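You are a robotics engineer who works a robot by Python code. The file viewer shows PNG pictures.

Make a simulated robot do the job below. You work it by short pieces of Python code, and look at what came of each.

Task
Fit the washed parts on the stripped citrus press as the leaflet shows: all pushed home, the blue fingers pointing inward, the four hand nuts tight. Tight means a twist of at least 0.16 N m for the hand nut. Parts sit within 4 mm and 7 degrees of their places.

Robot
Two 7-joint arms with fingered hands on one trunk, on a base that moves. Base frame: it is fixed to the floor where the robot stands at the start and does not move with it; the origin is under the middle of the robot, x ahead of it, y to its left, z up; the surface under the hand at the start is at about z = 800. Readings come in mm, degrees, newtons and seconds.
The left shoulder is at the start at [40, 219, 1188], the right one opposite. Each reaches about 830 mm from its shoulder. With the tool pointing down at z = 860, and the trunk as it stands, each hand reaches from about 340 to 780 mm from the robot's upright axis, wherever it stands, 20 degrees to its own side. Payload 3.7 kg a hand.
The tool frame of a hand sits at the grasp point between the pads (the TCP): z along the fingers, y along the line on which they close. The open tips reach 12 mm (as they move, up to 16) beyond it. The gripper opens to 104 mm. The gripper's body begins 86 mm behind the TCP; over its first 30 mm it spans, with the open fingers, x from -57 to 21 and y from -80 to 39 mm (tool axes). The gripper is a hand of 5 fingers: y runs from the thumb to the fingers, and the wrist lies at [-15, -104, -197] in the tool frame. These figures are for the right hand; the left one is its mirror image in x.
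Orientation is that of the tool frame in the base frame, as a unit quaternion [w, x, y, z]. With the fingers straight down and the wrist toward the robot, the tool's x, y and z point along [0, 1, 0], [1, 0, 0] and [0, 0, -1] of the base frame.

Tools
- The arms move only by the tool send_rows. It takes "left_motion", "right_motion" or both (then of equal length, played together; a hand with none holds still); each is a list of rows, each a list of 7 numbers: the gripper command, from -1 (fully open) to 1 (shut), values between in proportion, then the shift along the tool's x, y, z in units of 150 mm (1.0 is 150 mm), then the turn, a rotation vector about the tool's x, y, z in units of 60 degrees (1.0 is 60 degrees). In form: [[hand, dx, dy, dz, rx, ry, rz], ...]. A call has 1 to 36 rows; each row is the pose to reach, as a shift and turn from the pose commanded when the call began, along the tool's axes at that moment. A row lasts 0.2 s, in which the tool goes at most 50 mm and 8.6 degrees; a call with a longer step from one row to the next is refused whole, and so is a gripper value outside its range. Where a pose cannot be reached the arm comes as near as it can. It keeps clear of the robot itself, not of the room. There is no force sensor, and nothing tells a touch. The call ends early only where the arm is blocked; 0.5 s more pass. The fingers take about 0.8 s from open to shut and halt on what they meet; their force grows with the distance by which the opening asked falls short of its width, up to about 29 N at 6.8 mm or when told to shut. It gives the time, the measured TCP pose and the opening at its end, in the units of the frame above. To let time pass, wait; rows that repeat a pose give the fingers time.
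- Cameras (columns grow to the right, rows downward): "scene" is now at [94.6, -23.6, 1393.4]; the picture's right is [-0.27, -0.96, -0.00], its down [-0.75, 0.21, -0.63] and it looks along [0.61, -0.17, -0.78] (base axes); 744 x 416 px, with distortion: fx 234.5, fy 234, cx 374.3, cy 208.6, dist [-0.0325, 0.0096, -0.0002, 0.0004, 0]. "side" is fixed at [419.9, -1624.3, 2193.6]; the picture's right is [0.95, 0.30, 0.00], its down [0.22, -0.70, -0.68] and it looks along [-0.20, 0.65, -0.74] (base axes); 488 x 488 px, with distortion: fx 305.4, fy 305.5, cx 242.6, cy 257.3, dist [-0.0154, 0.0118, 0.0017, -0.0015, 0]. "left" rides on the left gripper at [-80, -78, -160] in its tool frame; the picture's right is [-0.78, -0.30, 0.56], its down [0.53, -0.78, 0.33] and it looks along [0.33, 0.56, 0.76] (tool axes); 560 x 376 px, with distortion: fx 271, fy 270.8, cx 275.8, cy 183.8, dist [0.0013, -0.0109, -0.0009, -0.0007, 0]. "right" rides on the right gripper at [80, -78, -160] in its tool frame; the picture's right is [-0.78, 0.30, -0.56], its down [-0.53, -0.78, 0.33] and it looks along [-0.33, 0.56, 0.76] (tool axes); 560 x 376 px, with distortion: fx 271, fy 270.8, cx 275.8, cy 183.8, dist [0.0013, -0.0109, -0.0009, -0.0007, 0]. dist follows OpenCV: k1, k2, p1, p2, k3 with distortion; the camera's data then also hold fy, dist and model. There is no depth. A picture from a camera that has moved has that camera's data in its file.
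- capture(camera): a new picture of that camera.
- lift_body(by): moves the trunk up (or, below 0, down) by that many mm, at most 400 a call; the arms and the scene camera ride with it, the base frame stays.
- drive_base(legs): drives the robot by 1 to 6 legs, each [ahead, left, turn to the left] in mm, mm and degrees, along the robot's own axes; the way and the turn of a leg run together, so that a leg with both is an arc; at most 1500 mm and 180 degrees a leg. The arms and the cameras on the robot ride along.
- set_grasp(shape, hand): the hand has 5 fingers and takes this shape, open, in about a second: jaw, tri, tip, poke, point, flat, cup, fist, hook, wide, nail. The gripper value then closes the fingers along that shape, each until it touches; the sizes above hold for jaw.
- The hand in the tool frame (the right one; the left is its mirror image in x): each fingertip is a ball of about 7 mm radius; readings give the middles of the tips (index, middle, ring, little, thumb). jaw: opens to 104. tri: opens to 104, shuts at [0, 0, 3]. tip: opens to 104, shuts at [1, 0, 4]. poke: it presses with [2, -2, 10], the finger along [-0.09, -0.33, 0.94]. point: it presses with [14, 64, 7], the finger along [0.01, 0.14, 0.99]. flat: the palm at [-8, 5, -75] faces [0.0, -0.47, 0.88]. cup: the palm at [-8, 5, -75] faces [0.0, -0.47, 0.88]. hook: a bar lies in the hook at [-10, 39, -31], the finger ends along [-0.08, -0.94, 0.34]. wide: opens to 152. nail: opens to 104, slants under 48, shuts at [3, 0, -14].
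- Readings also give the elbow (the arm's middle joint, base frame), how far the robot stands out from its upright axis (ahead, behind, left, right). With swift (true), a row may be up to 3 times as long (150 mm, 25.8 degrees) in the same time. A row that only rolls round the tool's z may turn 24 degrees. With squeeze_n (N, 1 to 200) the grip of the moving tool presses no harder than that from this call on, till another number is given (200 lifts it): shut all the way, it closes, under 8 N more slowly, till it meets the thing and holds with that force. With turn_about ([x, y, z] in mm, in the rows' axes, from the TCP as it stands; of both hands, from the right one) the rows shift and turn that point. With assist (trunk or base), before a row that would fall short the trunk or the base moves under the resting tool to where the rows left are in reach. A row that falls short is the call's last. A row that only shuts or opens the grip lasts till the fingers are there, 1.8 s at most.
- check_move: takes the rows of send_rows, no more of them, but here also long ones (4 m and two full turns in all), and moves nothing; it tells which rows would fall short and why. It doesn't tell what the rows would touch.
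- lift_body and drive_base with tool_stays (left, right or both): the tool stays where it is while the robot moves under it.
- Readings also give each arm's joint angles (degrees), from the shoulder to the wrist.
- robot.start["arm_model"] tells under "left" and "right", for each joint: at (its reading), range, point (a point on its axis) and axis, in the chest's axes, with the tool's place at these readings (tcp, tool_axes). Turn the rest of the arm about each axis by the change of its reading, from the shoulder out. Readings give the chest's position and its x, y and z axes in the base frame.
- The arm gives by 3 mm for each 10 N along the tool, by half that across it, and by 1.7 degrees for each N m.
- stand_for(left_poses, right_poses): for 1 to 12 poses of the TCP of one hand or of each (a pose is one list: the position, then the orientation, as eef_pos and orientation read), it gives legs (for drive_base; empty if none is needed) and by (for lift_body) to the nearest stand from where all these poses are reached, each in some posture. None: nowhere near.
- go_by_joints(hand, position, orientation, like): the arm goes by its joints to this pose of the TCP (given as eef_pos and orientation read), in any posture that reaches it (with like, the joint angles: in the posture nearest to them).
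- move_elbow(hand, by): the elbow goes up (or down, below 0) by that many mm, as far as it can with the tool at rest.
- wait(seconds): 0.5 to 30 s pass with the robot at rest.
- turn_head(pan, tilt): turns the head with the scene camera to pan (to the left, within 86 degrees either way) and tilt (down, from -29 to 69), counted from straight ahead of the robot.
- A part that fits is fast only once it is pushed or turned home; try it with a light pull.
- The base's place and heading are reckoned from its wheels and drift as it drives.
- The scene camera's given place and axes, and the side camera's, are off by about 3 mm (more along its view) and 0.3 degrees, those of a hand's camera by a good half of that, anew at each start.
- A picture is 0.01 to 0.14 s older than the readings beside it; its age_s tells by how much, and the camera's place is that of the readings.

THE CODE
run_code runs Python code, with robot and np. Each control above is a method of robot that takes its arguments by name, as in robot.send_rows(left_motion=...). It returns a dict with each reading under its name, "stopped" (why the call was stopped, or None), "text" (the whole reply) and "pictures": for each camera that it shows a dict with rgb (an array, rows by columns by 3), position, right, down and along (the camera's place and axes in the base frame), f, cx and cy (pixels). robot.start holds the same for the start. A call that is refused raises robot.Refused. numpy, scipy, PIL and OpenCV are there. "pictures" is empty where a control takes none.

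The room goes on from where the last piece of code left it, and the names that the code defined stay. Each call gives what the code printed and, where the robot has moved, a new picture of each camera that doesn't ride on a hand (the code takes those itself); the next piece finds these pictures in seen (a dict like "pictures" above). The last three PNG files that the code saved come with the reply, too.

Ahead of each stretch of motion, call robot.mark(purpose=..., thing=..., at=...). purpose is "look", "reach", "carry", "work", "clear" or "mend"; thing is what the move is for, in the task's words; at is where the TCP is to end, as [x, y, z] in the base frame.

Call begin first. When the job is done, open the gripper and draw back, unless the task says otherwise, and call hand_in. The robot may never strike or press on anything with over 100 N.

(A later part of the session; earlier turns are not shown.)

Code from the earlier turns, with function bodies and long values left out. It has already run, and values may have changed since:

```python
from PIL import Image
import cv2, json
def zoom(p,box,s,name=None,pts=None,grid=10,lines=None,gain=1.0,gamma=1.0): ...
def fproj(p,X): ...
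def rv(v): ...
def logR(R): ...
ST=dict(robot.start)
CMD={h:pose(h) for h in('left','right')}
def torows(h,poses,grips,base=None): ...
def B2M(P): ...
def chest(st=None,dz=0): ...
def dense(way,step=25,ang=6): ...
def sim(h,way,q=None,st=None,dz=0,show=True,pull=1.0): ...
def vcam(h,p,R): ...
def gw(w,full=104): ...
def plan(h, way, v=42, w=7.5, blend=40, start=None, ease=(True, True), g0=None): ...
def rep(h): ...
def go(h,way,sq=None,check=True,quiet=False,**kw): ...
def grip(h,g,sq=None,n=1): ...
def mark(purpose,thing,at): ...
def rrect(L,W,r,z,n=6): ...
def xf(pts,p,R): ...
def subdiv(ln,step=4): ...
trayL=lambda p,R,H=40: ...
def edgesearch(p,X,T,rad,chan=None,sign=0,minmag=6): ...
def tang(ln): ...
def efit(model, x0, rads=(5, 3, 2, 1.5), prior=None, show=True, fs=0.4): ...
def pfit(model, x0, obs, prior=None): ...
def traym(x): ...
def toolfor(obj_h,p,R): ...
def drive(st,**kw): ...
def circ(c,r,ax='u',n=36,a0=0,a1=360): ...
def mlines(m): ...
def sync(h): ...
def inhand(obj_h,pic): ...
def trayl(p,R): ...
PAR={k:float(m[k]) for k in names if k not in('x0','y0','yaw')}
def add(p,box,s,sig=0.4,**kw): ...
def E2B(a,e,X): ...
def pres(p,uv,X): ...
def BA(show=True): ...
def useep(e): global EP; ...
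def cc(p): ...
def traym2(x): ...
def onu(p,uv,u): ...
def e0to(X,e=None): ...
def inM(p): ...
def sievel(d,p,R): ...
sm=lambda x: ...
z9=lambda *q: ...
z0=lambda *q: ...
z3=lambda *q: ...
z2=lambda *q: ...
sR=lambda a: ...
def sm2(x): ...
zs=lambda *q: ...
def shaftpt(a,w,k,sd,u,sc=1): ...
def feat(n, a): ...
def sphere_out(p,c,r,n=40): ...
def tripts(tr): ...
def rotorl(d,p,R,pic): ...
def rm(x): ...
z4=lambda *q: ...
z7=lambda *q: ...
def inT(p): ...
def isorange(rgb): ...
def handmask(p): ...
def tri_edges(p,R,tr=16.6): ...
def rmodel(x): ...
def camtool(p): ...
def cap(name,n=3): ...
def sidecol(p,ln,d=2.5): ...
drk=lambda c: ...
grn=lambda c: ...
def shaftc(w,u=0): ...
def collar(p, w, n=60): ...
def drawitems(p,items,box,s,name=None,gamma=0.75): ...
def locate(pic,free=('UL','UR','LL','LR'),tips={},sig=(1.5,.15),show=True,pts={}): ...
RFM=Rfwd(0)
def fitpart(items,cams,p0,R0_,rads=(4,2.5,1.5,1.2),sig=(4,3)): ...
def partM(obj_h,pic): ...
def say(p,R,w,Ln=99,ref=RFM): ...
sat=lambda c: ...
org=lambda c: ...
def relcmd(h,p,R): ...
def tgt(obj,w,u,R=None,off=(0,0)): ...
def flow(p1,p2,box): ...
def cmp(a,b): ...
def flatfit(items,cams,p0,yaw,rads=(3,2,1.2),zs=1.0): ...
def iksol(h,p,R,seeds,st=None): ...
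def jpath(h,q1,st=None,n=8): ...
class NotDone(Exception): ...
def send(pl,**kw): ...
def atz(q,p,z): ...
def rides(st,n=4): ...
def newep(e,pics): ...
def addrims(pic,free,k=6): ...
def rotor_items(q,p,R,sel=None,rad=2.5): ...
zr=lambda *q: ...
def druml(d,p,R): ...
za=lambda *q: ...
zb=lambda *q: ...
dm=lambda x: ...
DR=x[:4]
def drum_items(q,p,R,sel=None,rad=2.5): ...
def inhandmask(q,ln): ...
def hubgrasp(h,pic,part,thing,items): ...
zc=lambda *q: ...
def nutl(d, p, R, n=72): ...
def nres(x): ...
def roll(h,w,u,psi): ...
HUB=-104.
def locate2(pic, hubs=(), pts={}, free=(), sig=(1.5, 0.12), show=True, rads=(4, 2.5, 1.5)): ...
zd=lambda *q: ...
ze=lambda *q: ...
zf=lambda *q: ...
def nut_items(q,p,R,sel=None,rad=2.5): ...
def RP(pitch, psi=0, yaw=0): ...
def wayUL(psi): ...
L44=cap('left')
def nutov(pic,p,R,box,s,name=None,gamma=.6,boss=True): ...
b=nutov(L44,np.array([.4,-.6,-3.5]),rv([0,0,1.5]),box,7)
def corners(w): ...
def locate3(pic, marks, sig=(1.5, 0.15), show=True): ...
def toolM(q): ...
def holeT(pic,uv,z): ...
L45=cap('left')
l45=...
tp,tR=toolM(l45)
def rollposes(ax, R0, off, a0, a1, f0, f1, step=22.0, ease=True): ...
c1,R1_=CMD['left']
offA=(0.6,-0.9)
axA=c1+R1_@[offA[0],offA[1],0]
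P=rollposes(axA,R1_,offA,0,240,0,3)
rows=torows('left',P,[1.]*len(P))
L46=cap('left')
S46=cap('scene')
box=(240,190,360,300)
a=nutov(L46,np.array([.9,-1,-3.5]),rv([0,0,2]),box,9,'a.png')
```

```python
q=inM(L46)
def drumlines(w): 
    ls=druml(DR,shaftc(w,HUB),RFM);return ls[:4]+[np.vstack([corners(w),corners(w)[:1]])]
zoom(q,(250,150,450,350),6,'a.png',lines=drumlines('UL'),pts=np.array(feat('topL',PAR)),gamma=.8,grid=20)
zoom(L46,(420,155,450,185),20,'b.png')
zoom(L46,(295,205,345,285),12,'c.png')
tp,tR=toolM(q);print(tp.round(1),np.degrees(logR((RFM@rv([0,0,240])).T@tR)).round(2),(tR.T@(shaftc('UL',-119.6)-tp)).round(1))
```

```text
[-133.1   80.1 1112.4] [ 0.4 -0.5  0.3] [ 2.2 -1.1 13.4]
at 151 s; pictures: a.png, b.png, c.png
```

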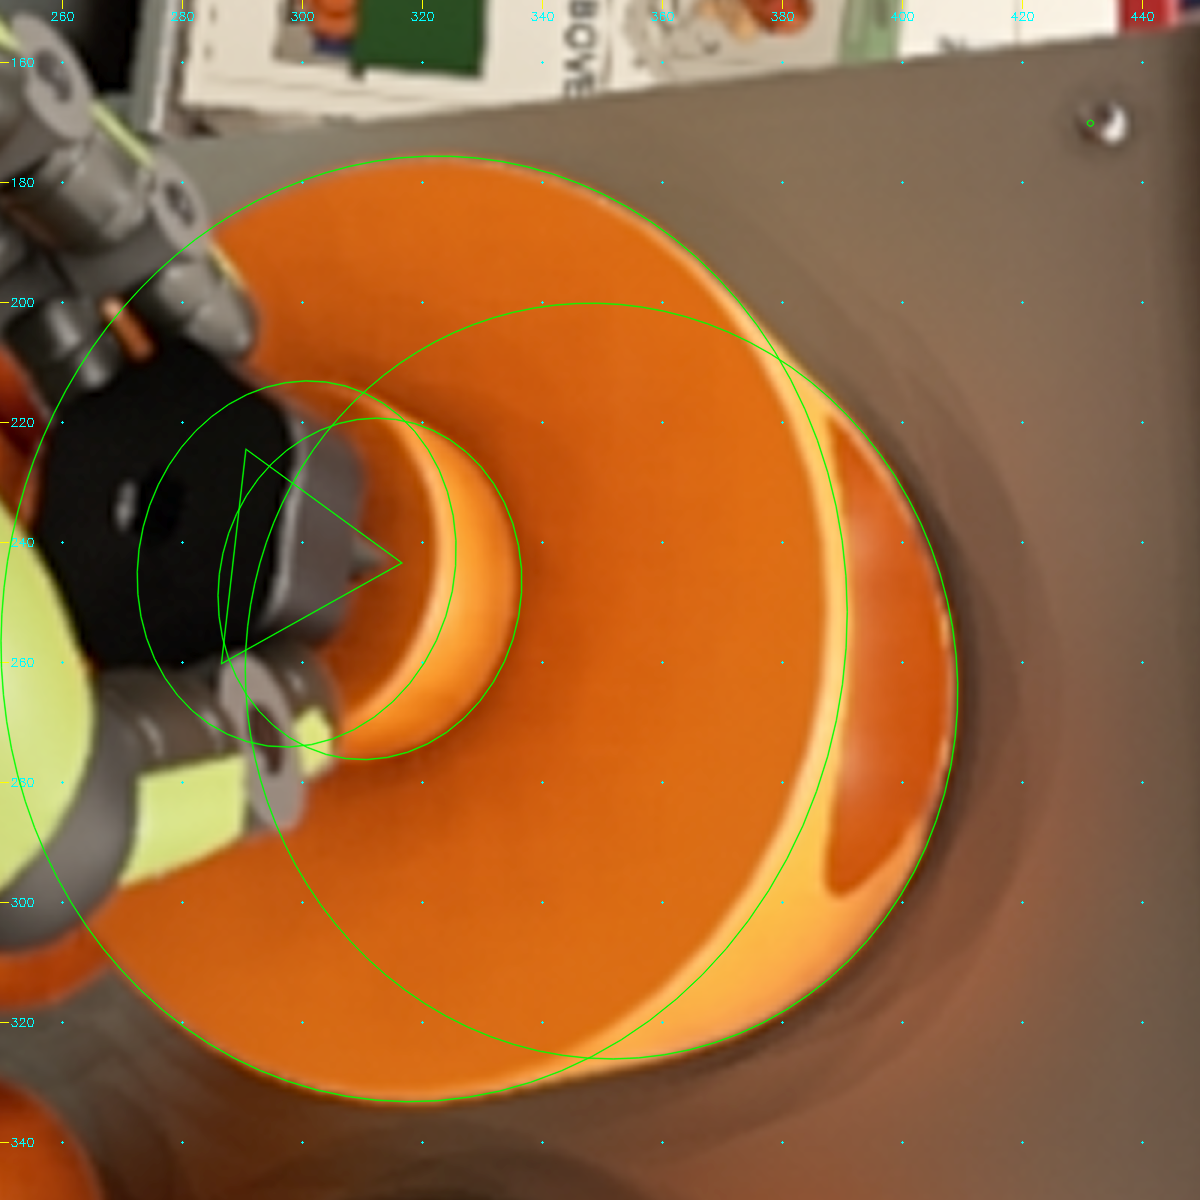

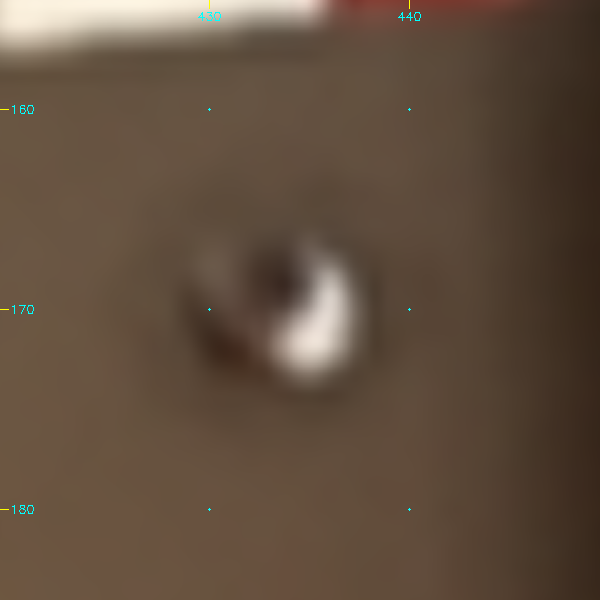

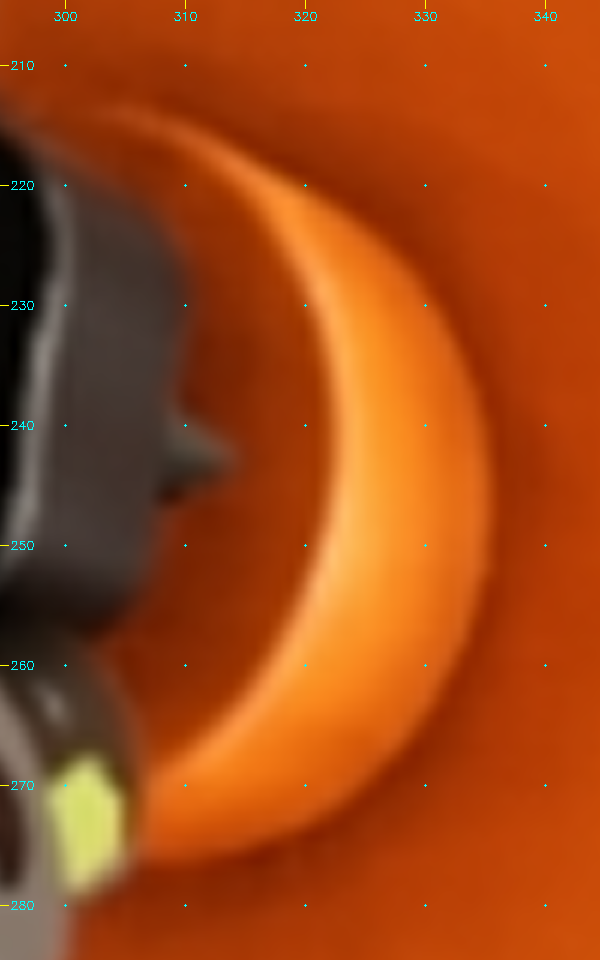

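```python
def axisfit(pic,w,z0,show=True,name=None,box=(240,150,450,350),s=5):
    # shaft axis in the tool frame from the round outlines of the drum: x,y at the hub face, z of hub face, tilts
    t=inT(pic);x=np.array([0,-1,z0,0,0.]);RR=lambda x:rv([x[3],x[4],0])
    tl=np.degrees(logR(pic['tool'][1].T@CMD[pic['name']][1]))
    def L_(x):
        ls=druml(DR,x[:3],RR(x));return [ls[1],ls[2],ls[3]]
    for rad in(4,2.5,1.5):
        ls=L_(x);U=[fproj(t,l).astype(np.float32) for l in ls];sels=[]
        out=lambda a,b:np.array([cv2.pointPolygonTest(b,(float(i),float(j)),True)<-1.5 for i,j in a])
        hubf=fproj(t,druml(DR,x[:3],RR(x))[0]).astype(np.float32)
        for k,ln in enumerate(ls):
            i,o=sidecol(t,ln,4.5)
            s_=~inhandmask(t,ln)&org(i)
            if k==0: s_&=out(U[0],hubf)&org(o)
            else: s_&=out(U[k],U[3-k])&~org(o)&(sat(o)<.5)&~grn(o)
            sels.append(s_)
        mod=lambda x:[(t,l,dict(sel=s_,chan=lambda im:im[...,0]-0.5*im[...,2])) for l,s_ in zip(L_(x),sels)]
        x=efit(mod,x,rads=(rad,),prior=lambda x:(x-[0,-1,z0,0,0])/[5,5,5,.3,.3],show=show and rad==1.5)
    print('axis in tool',x.round(1),[int(s_.sum()) for s_ in sels])
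    if name: drawitems(t,mod(x),box,s,name)
    return x
axisfit(L44,'UL',65,name='a.png');axisfit(L45,'UL',31,name='b.png');axisfit(L46,'UL',28,name='c.png')
```

```text
n 50 median |res| 0.14 inl 0.96
axis in tool [ 2.5 -0.8 67.2 -0.2  0. ] [17, 28, 4]
n 43 median |res| 0.12 inl 0.95
axis in tool [ 0.6 -0.4 34.4 -0.1 -0.5] [13, 26, 4]
n 59 median |res| 0.11 inl 0.97
axis in tool [ 3.1 -0.3 29.3  0.1  0.2] [20, 24, 10]
at 151 s; pictures: a.png, b.png, c.png
```

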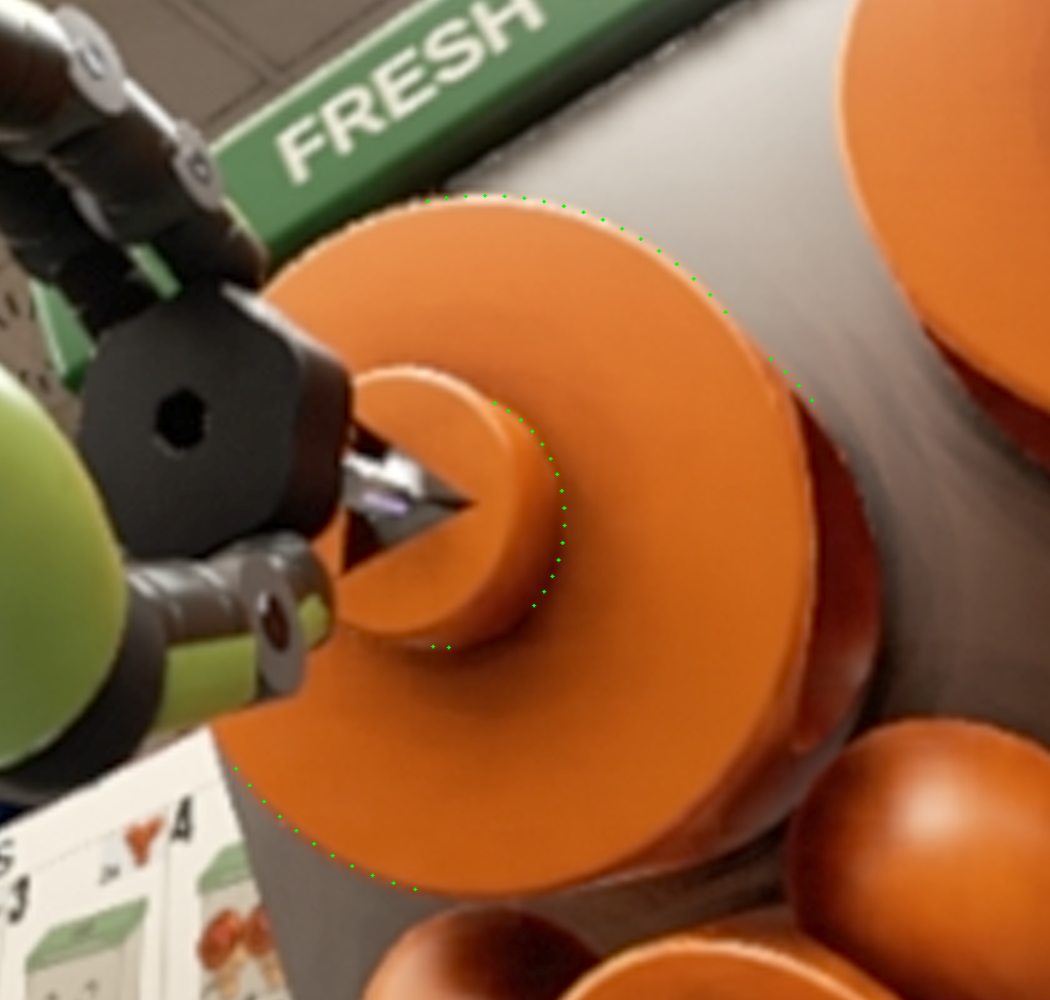

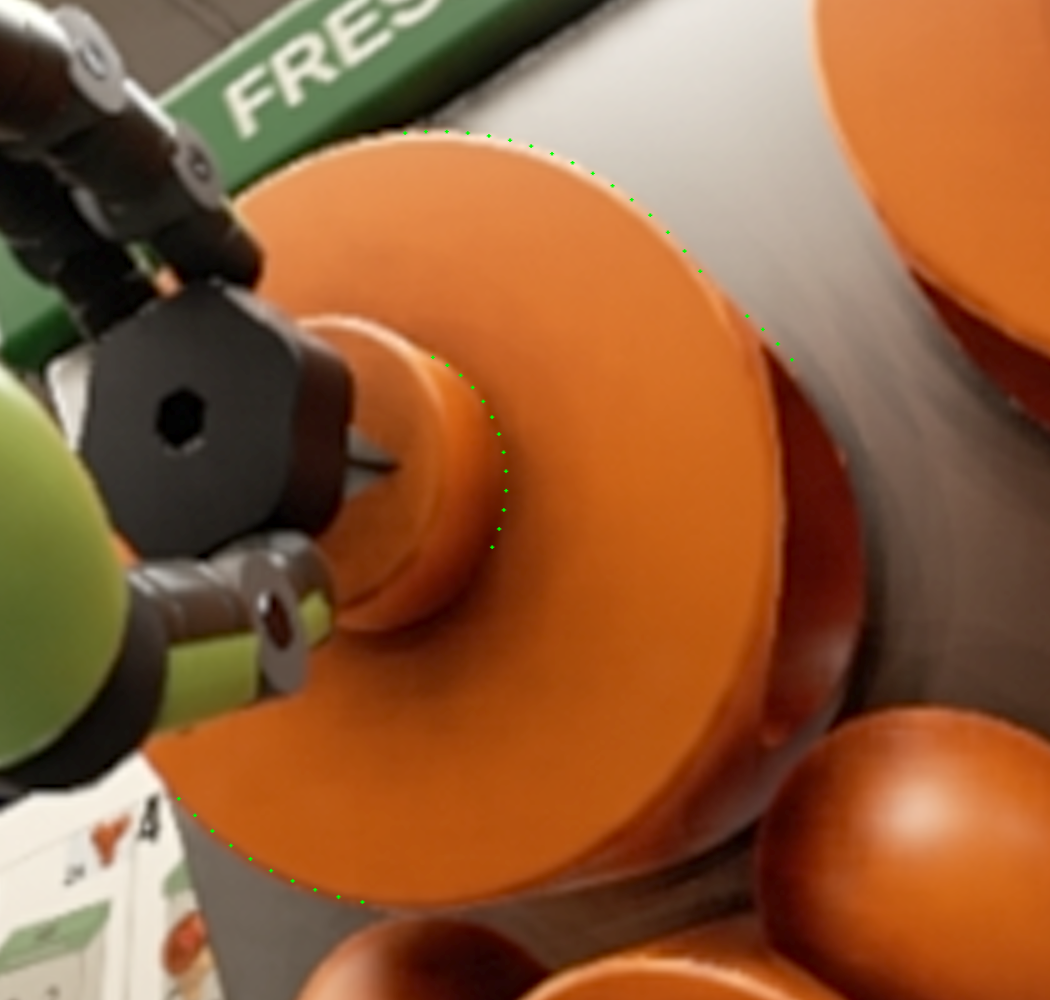

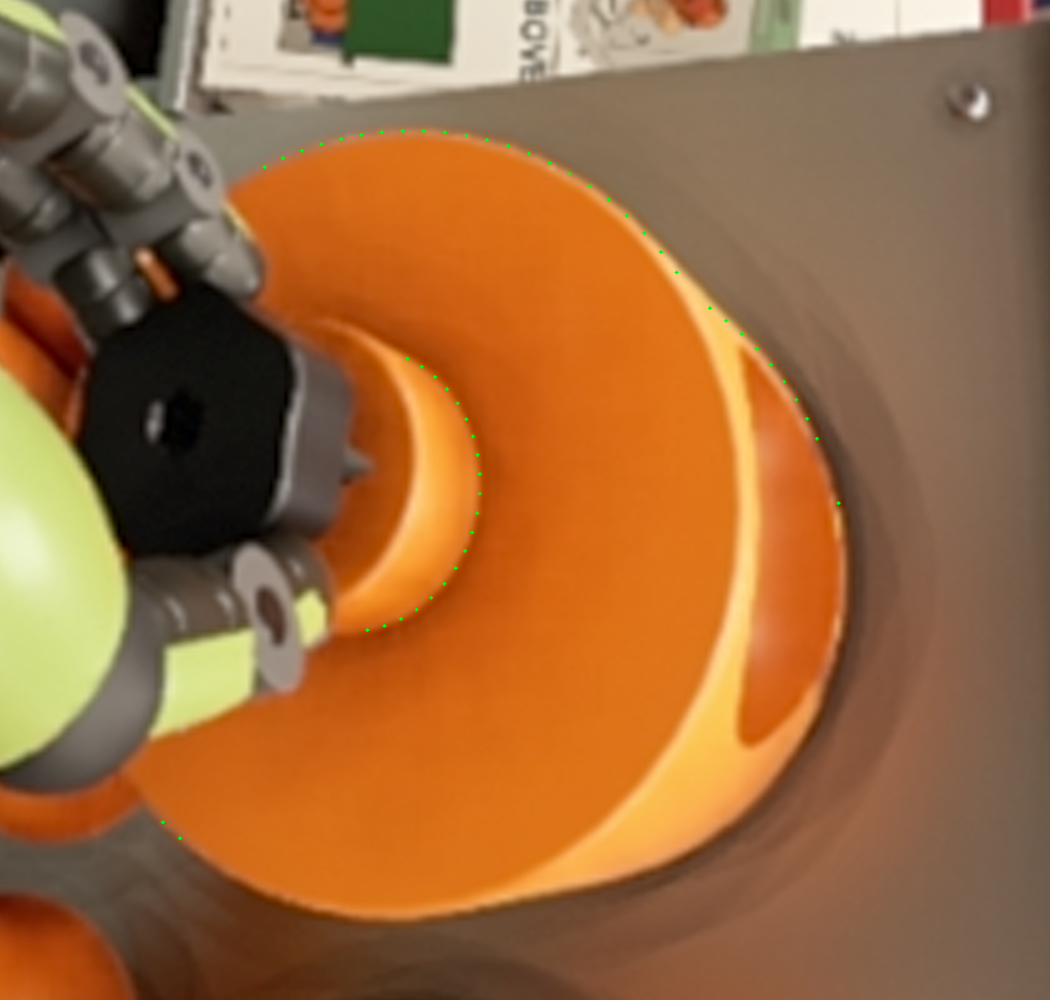

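```python
P=rollposes(axA,R1_,offA,240,270,3,7,step=12)
send({'left':(P,[1.]*len(P))})
L47=cap('left');print(ST['left_fingertips'],ST.get("left joints allow a turn about the tool's z of"))
axisfit(L47,'UL',27,name='a.png')
nutov(L47,np.array([.9,-1,-3.5]),rv([0,0,2]),(240,190,360,300),9,'b.png');print(flow(L46,L47,(262,220,290,246)))
```

```text
left t=152.3 p [ 467.3 -195.3 1113.7] dev(tool) [-2.7  0.2 -3. ] [ 0.3 -0.3  0.3] w 30.7 q [ 111.   -2. -132.   96.   41. -111. -135.] elb [ 205. -108. 1287.] chest z 1187.4
[[-8.9, 21.0, 3.7], [9.1, 22.2, 2.9], [24.8, -5.3, -66.2], [37.0, -7.0, -71.0], [-2.0, -26.4, 3.1]] [30.0, -250.0]
n 53 median |res| 0.14 inl 0.98
axis in tool [ 2.5 -0.7 25.1 -0.2  0.1] [19, 19, 10]
[1.  0.8]
at 152 s; pictures: scene, side, a.png, b.png
```

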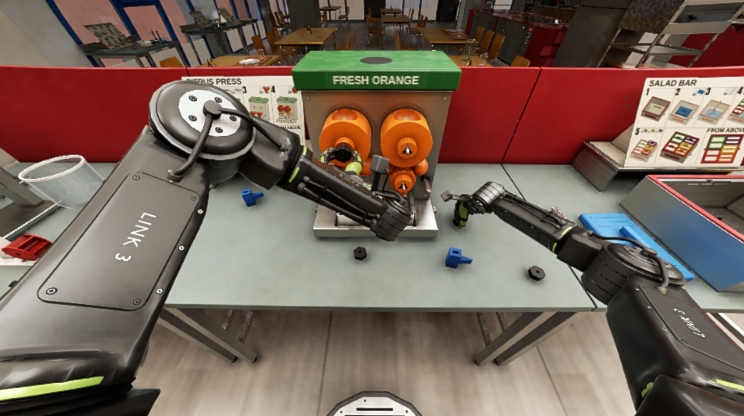

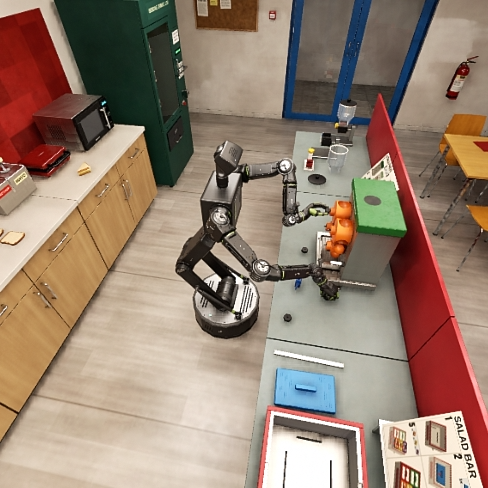

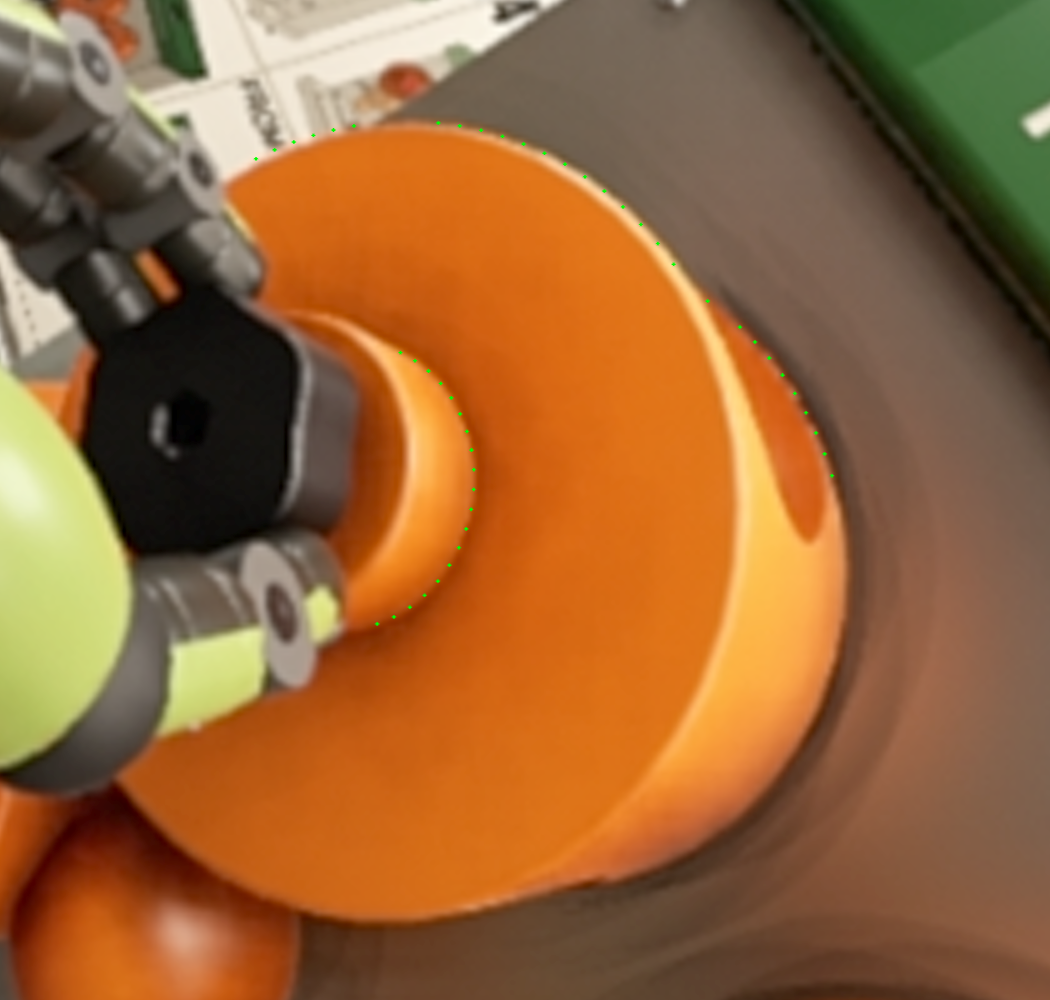

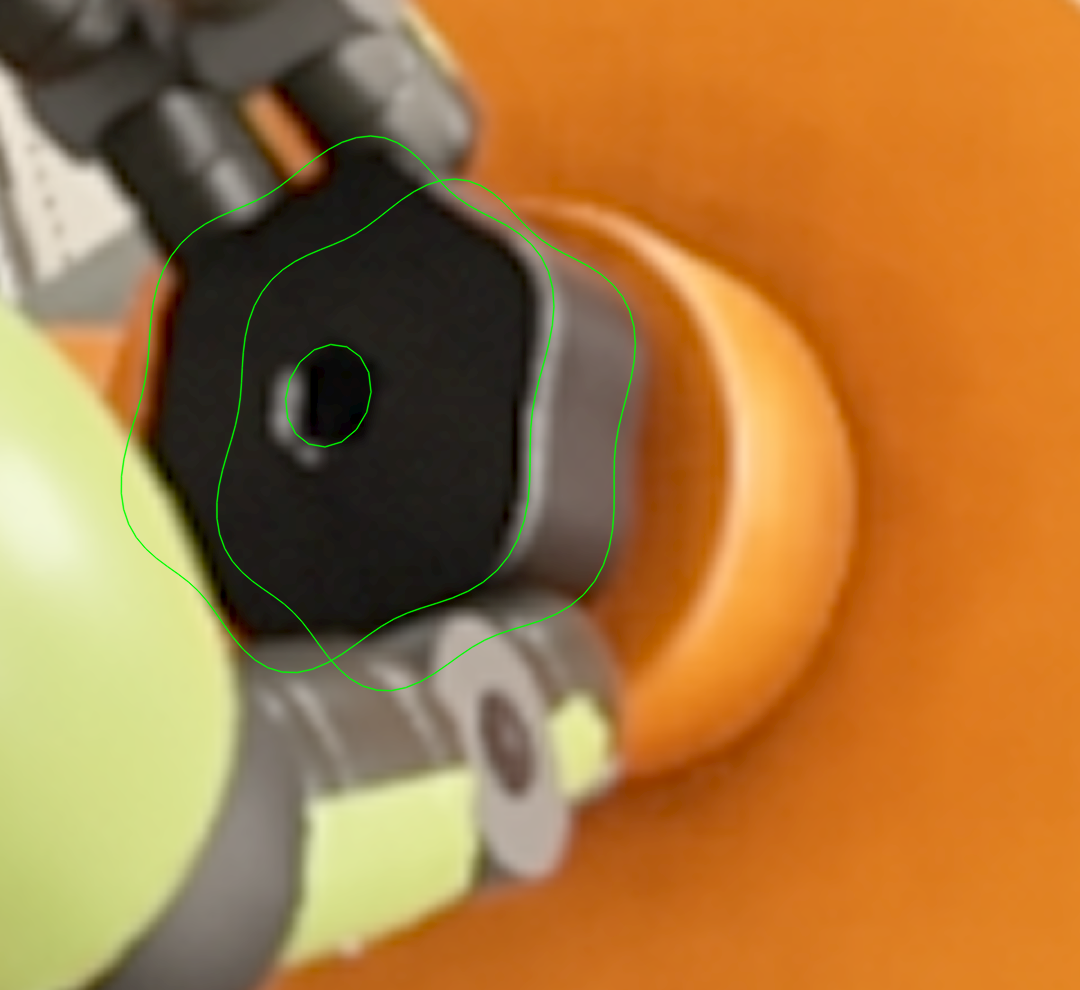

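```python
c,R=CMD['left']
go('left',[(c+R@[0,0,5],R)],v=3)
L48=cap('left');print(ST['left_fingertips']);S48=cap('scene')
axisfit(L48,'UL',22,name='a.png')
nutov(L48,np.array([.9,-1,-3.5]),rv([0,0,2]),(240,190,360,300),9,'b.png');print(flow(L47,L48,(262,220,290,246)),flow(L47,L48,(330,170,420,330)))
zoom(S48,(310,120,390,190),12,'c.png',grid=0,gamma=.8)
```

```text
left t=153.2 p [ 468.4 -196.3 1114.8] dev(tool) [-3.8 -0.9 -7. ] [ 0.1 -0.3  0.3] w 30.7 q [ 110.   -2. -132.   96.   41. -110. -135.] elb [ 204. -113. 1287.] chest z 1187.7
[[-8.9, 21.0, 3.7], [7.6, 21.8, 3.0], [24.8, -5.3, -66.2], [37.0, -7.0, -71.0], [-1.5, -25.5, 3.2]]
n 54 median |res| 0.11 inl 0.98
axis in tool [ 2.9 -0.5 24.9 -0.   0.2] [19, 19, 11]
[-0.8 -0.2] [-0.6  0.1]
at 153 s; pictures: scene, side, a.png, b.png, c.png
```

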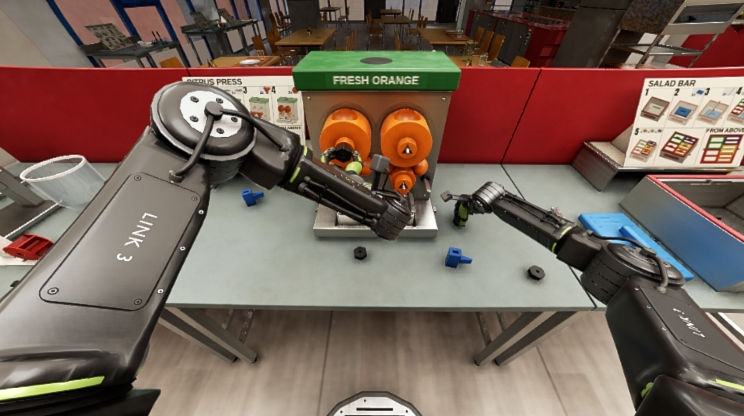

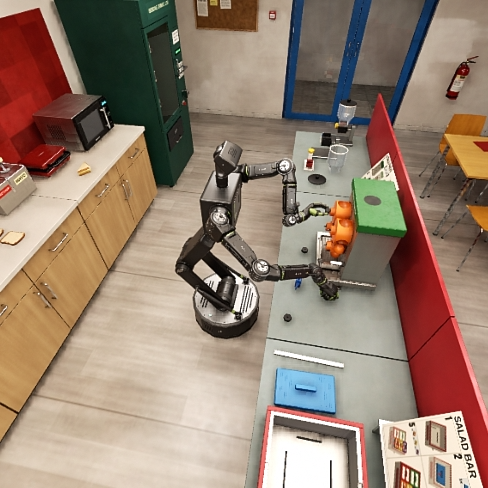

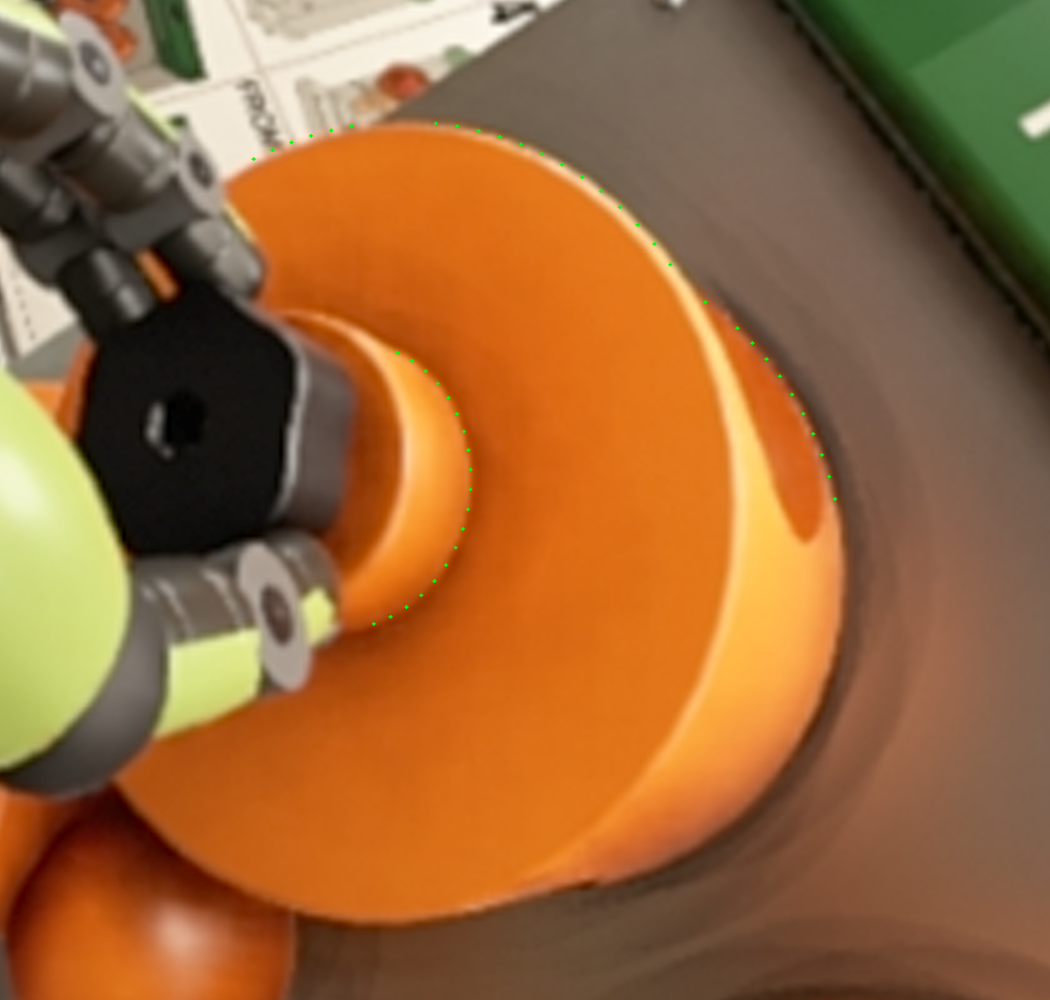

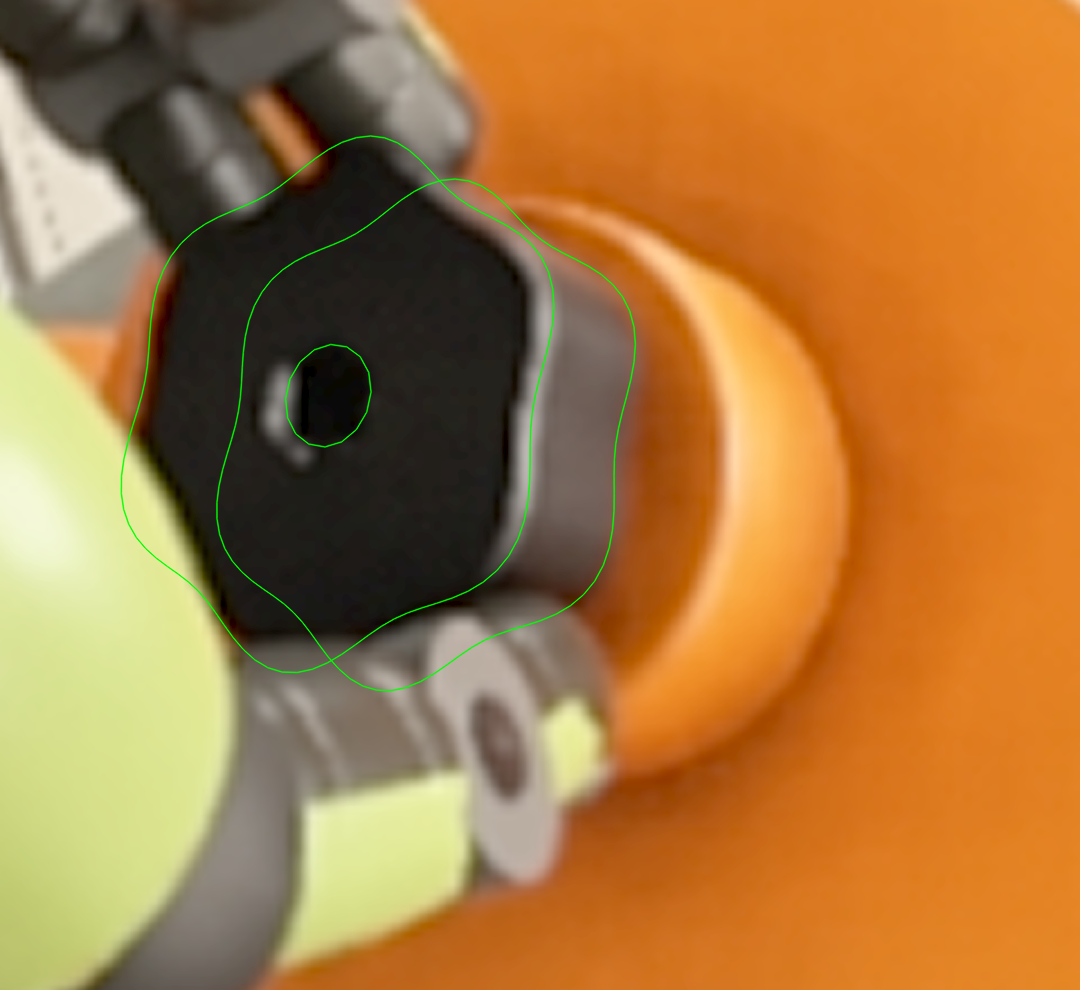

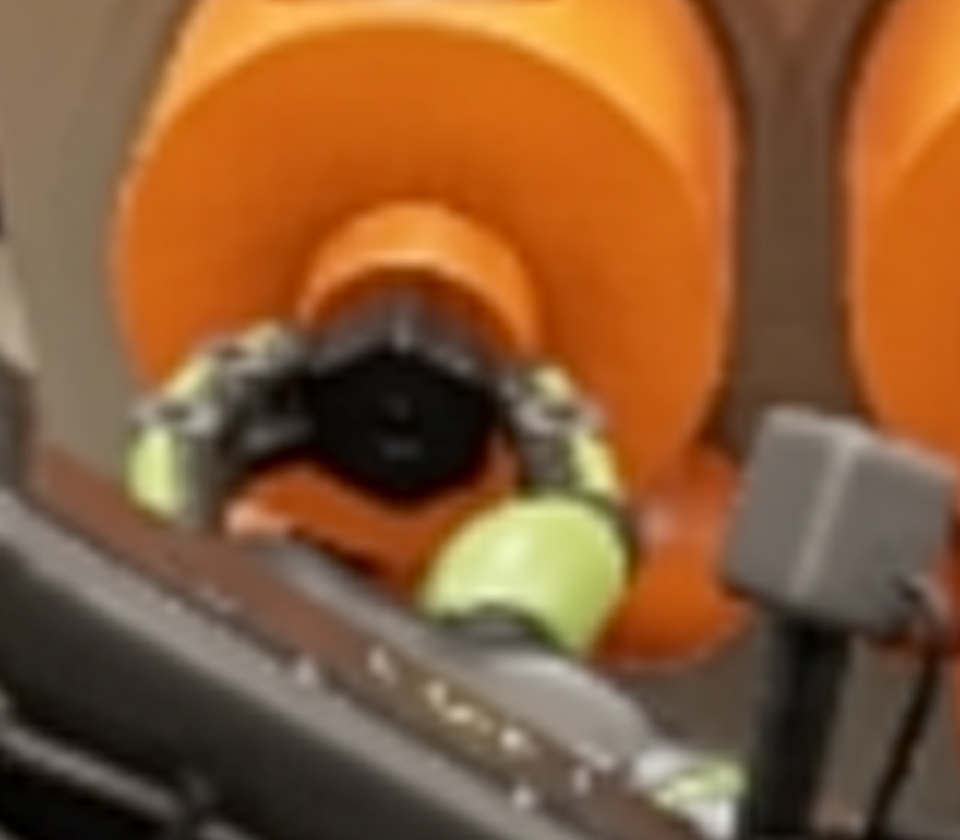

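```python
GO=gw(55)
def backposes(ax,R0,off,a1,a0,f1,f0):
    p1=rollposes(ax,R0,off,a1,a1-1e-3,f0,f0)[-1]
    P=rollposes(ax,R0,off,a1,a0,f0,f0)
    return [p1,p1]+P,[GO]*(len(P)+2)
P,G=backposes(axA,R1_,offA,270,30,12,7)
send({'left':(P,G)})
L49=cap('left');print(ST['left_fingertips'],ST.get("left joints allow a turn about the tool's z of"));S49=cap('scene')
axisfit(L49,'UL',25,name='a.png')
q=inT(L49);n_=fitpart(nut_items,[q],np.array([.5,-1,-3.5]),np.eye(3),sig=(4,2));print(n_[0].round(1),np.degrees(logR(n_[1])).round(1))
drawitems(q,fitpart.items,(220,170,360,300),8,'b.png')
zoom(S49,(310,120,390,190),12,'c.png',grid=0,gamma=.8)
```

```text
left t=157.2 p [ 468.  -197.  1112.1] dev(tool) [ 0.9  0.9 -2.5] [-0.4  0.2  0.1] w 54.6 q [ 17.   4. -17. 106. -12.   0. -14.] elb [ 11. -96. 888.] chest z 1189.3
[[-9.2, 33.6, 3.9], [7.6, 34.2, 3.3], [24.5, -6.6, -55.0], [35.9, -9.5, -61.9], [-0.1, -35.8, 2.6]] [270.0, -10.0]
n 47 median |res| 0.15 inl 0.87
axis in tool [-0.   1.6 27.   1.5  0.7] [8, 30, 9]
n 65 median |res| 0.21 inl 0.91
[ 2.2  1.3 -0.7] [-0.5 -1.1  1. ]
at 157 s; pictures: scene, side, a.png, b.png, c.png
```

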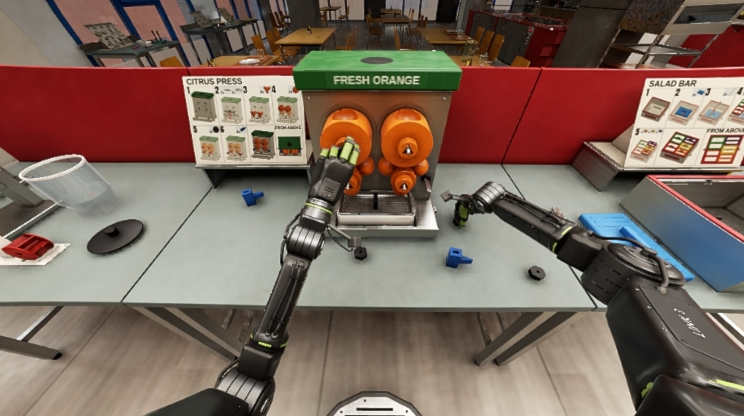

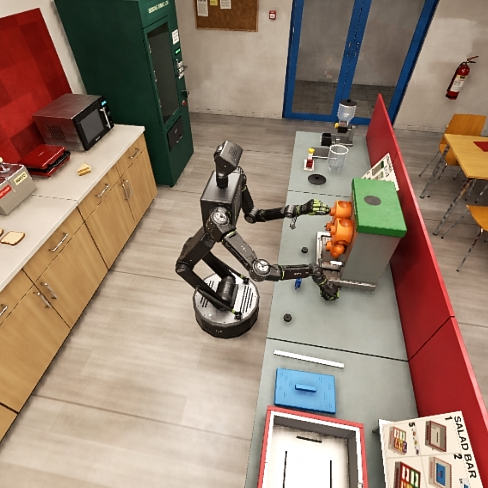

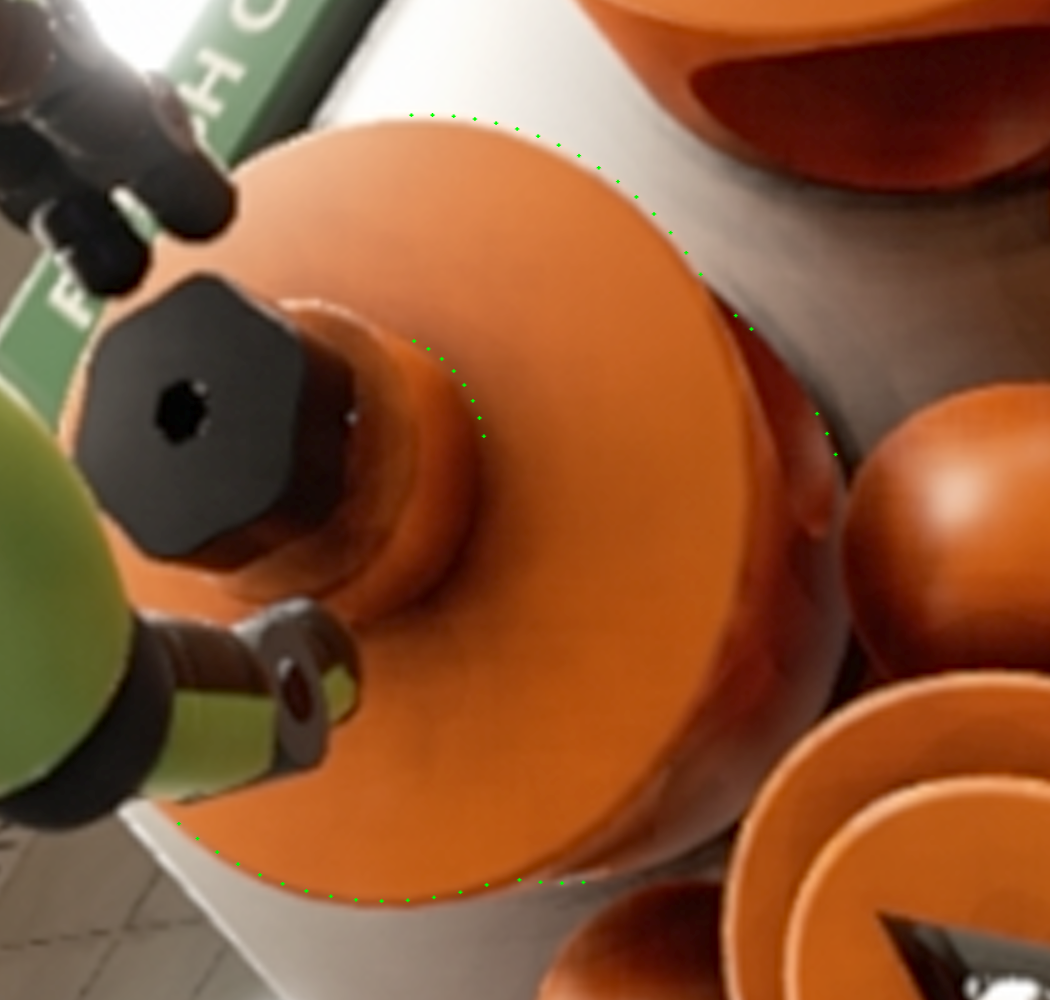

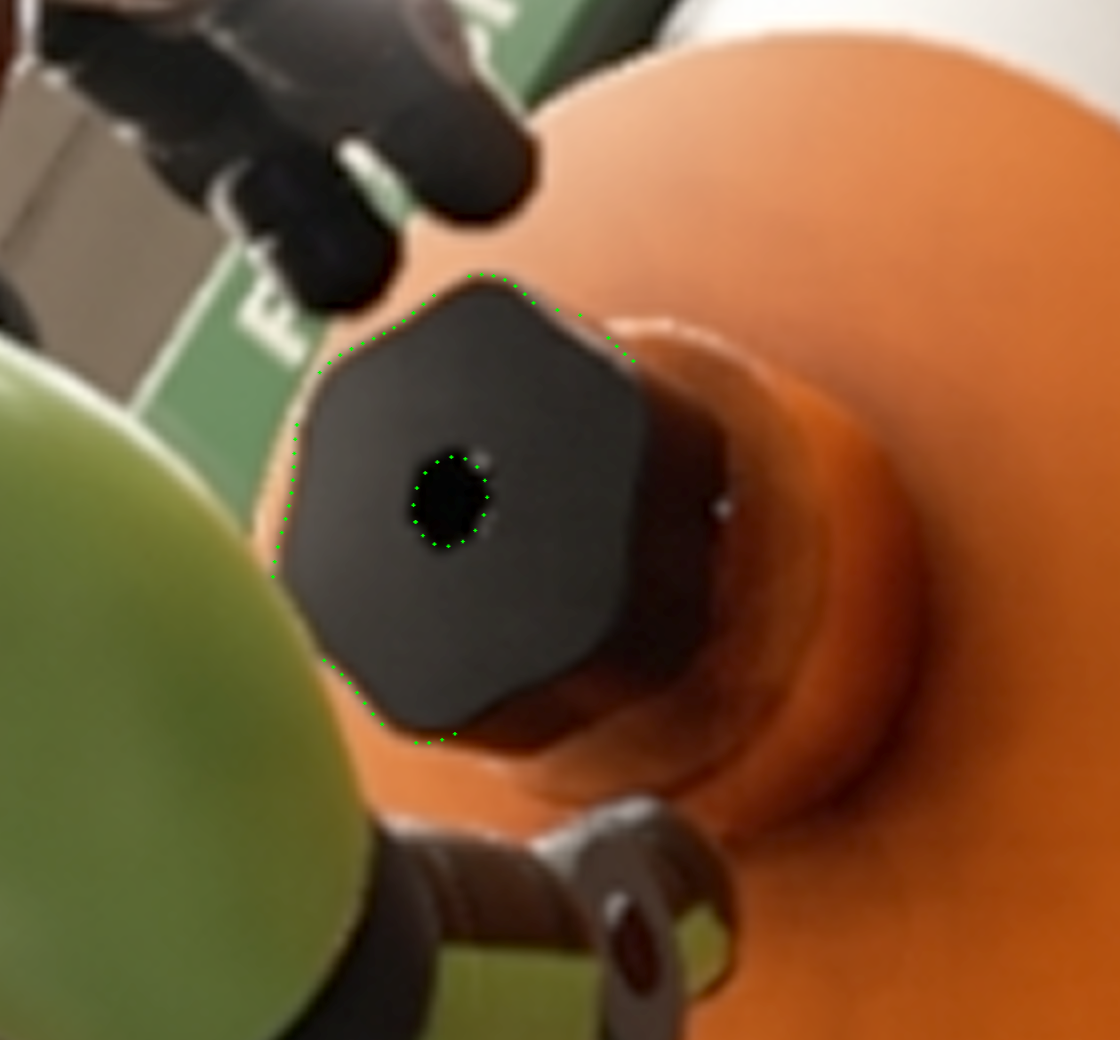

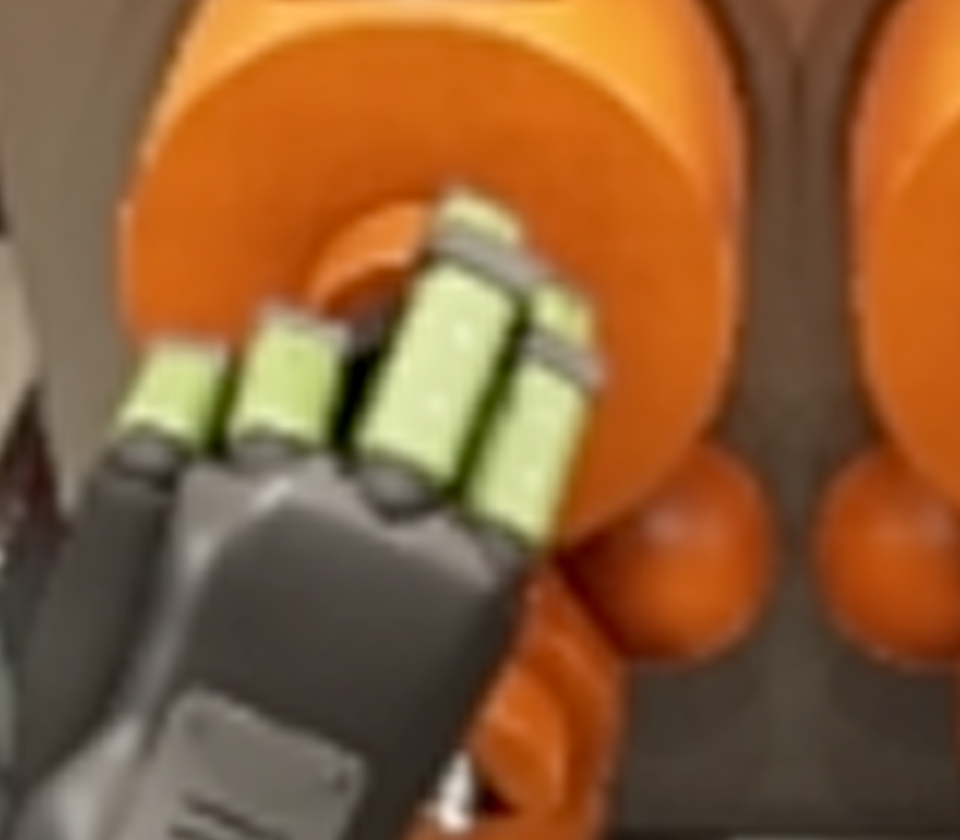

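```python
grip('left',1.,sq=16)
L50=cap('left')
P=rollposes(axA,R1_,offA,30,150,10,12)
send({'left':(P,[1.]*len(P))})
L51=cap('left');print(ST['left_fingertips'],ST.get("left joints allow a turn about the tool's z of"));S51=cap('scene')
axisfit(L50,'UL',25);axisfit(L51,'UL',23,name='a.png')
a=nutov(L50,np.array([.9,-1,-3.5]),rv([0,0,2]),(240,190,350,290),6);b=nutov(L51,np.array([.9,-1,-3.5]),rv([0,0,2]),(240,190,350,290),6)
Image.fromarray(np.hstack([a,b])).save('b.png')
zoom(S51,(310,120,390,190),12,'c.png',grid=0,gamma=.8)
```

```text
left t=158.5 p [ 468.1 -197.4 1112.2] dev(tool) [ 0.6  1.2 -2.5] [-0.3  0.3  0.1] w 37.0 q [ 17.   4. -17. 106. -12.   0. -14.] elb [ 11. -96. 888.] chest z 1189.3
  tips [[-9.3, 24.2, 3.7], [8.9, 25.1, 3.0], [24.5, -6.5, -58.1], [36.5, -8.3, -63.3], [-0.4, -25.6, 3.5]]
Traceback (most recent call last):
  File "code107", line 4, in <module>
    send({'left':(P,[1.]*len(P))})
    ~~~~^^^^^^^^^^^^^^^^^^^^^^^^^^
  File "code55", line 5, in send
    if not _send0(pl,**kw): raise NotDone('move not carried out')
           ~~~~~~^^^^^^^^^
  File "code12", line 43, in send
    r=upd(robot.send_rows(**args,**kw))
          ~~~~~~~~~~~~~~~^^^^^^^^^^^^^
Refused: row 1 steps farther than a row can; nothing moved
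at 159 s; pictures: scene, side
```

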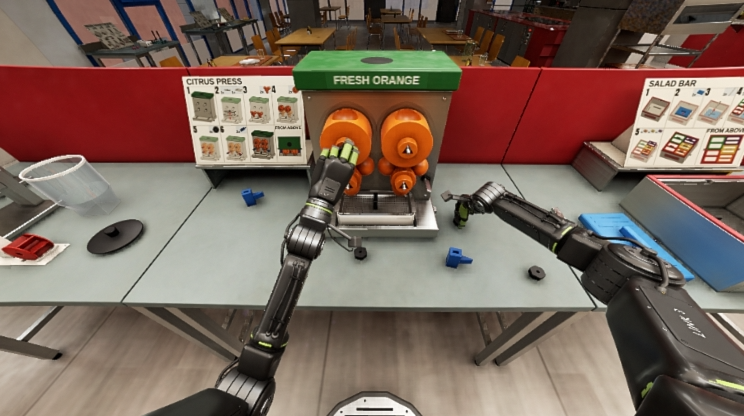

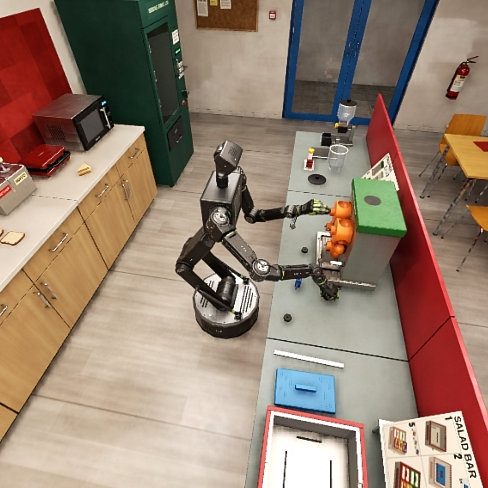

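```python
def at_(ax,R0,off,a,f): R=R0@rv([0,0,a]);return (ax+R0[:,2]*f-R@[off[0],off[1],0],R)
P=[at_(axA,R1_,offA,36,10)]+rollposes(axA,R1_,offA,36,150,10,12)
send({'left':(P,[1.]*len(P))})
L51=cap('left');print(ST['left_fingertips'],ST.get("left joints allow a turn about the tool's z of"));S51=cap('scene')
axisfit(L50,'UL',25);axisfit(L51,'UL',23,name='a.png')
a=nutov(L50,np.array([.9,-1,-3.5]),rv([0,0,2]),(240,190,350,290),6);b=nutov(L51,np.array([.9,-1,-3.5]),rv([0,0,2]),(240,190,350,290),6)
Image.fromarray(np.hstack([a,b])).save('b.png')
zoom(S51,(310,120,390,190),12,'c.png',grid=0,gamma=.8)
```

```text
left t=160.6 p [ 470.1 -194.  1109.3] dev(tool) [-1.7 -1.  -5.1] [ 0.1  0.  -0.1] w 34.1 q [ 96.  38. -93. 113.  41. -59. -73.] elb [ 138.   83. 1215.] chest z 1186.3
[[-8.4, 20.8, 3.9], [8.0, 22.4, 2.4], [24.5, -4.3, -66.5], [36.7, -5.0, -70.4], [-0.4, -25.6, 3.5]] [150.0, -130.0]
n 47 median |res| 0.16 inl 0.81
axis in tool [ 1.1  1.  26.9  1.7  0.1] [9, 31, 7]
n 48 median |res| 0.18 inl 0.83
axis in tool [ 2.1  0.1 23.6 -0.2 -0. ] [19, 16, 12]
at 161 s; pictures: scene, side, a.png, b.png, c.png
```

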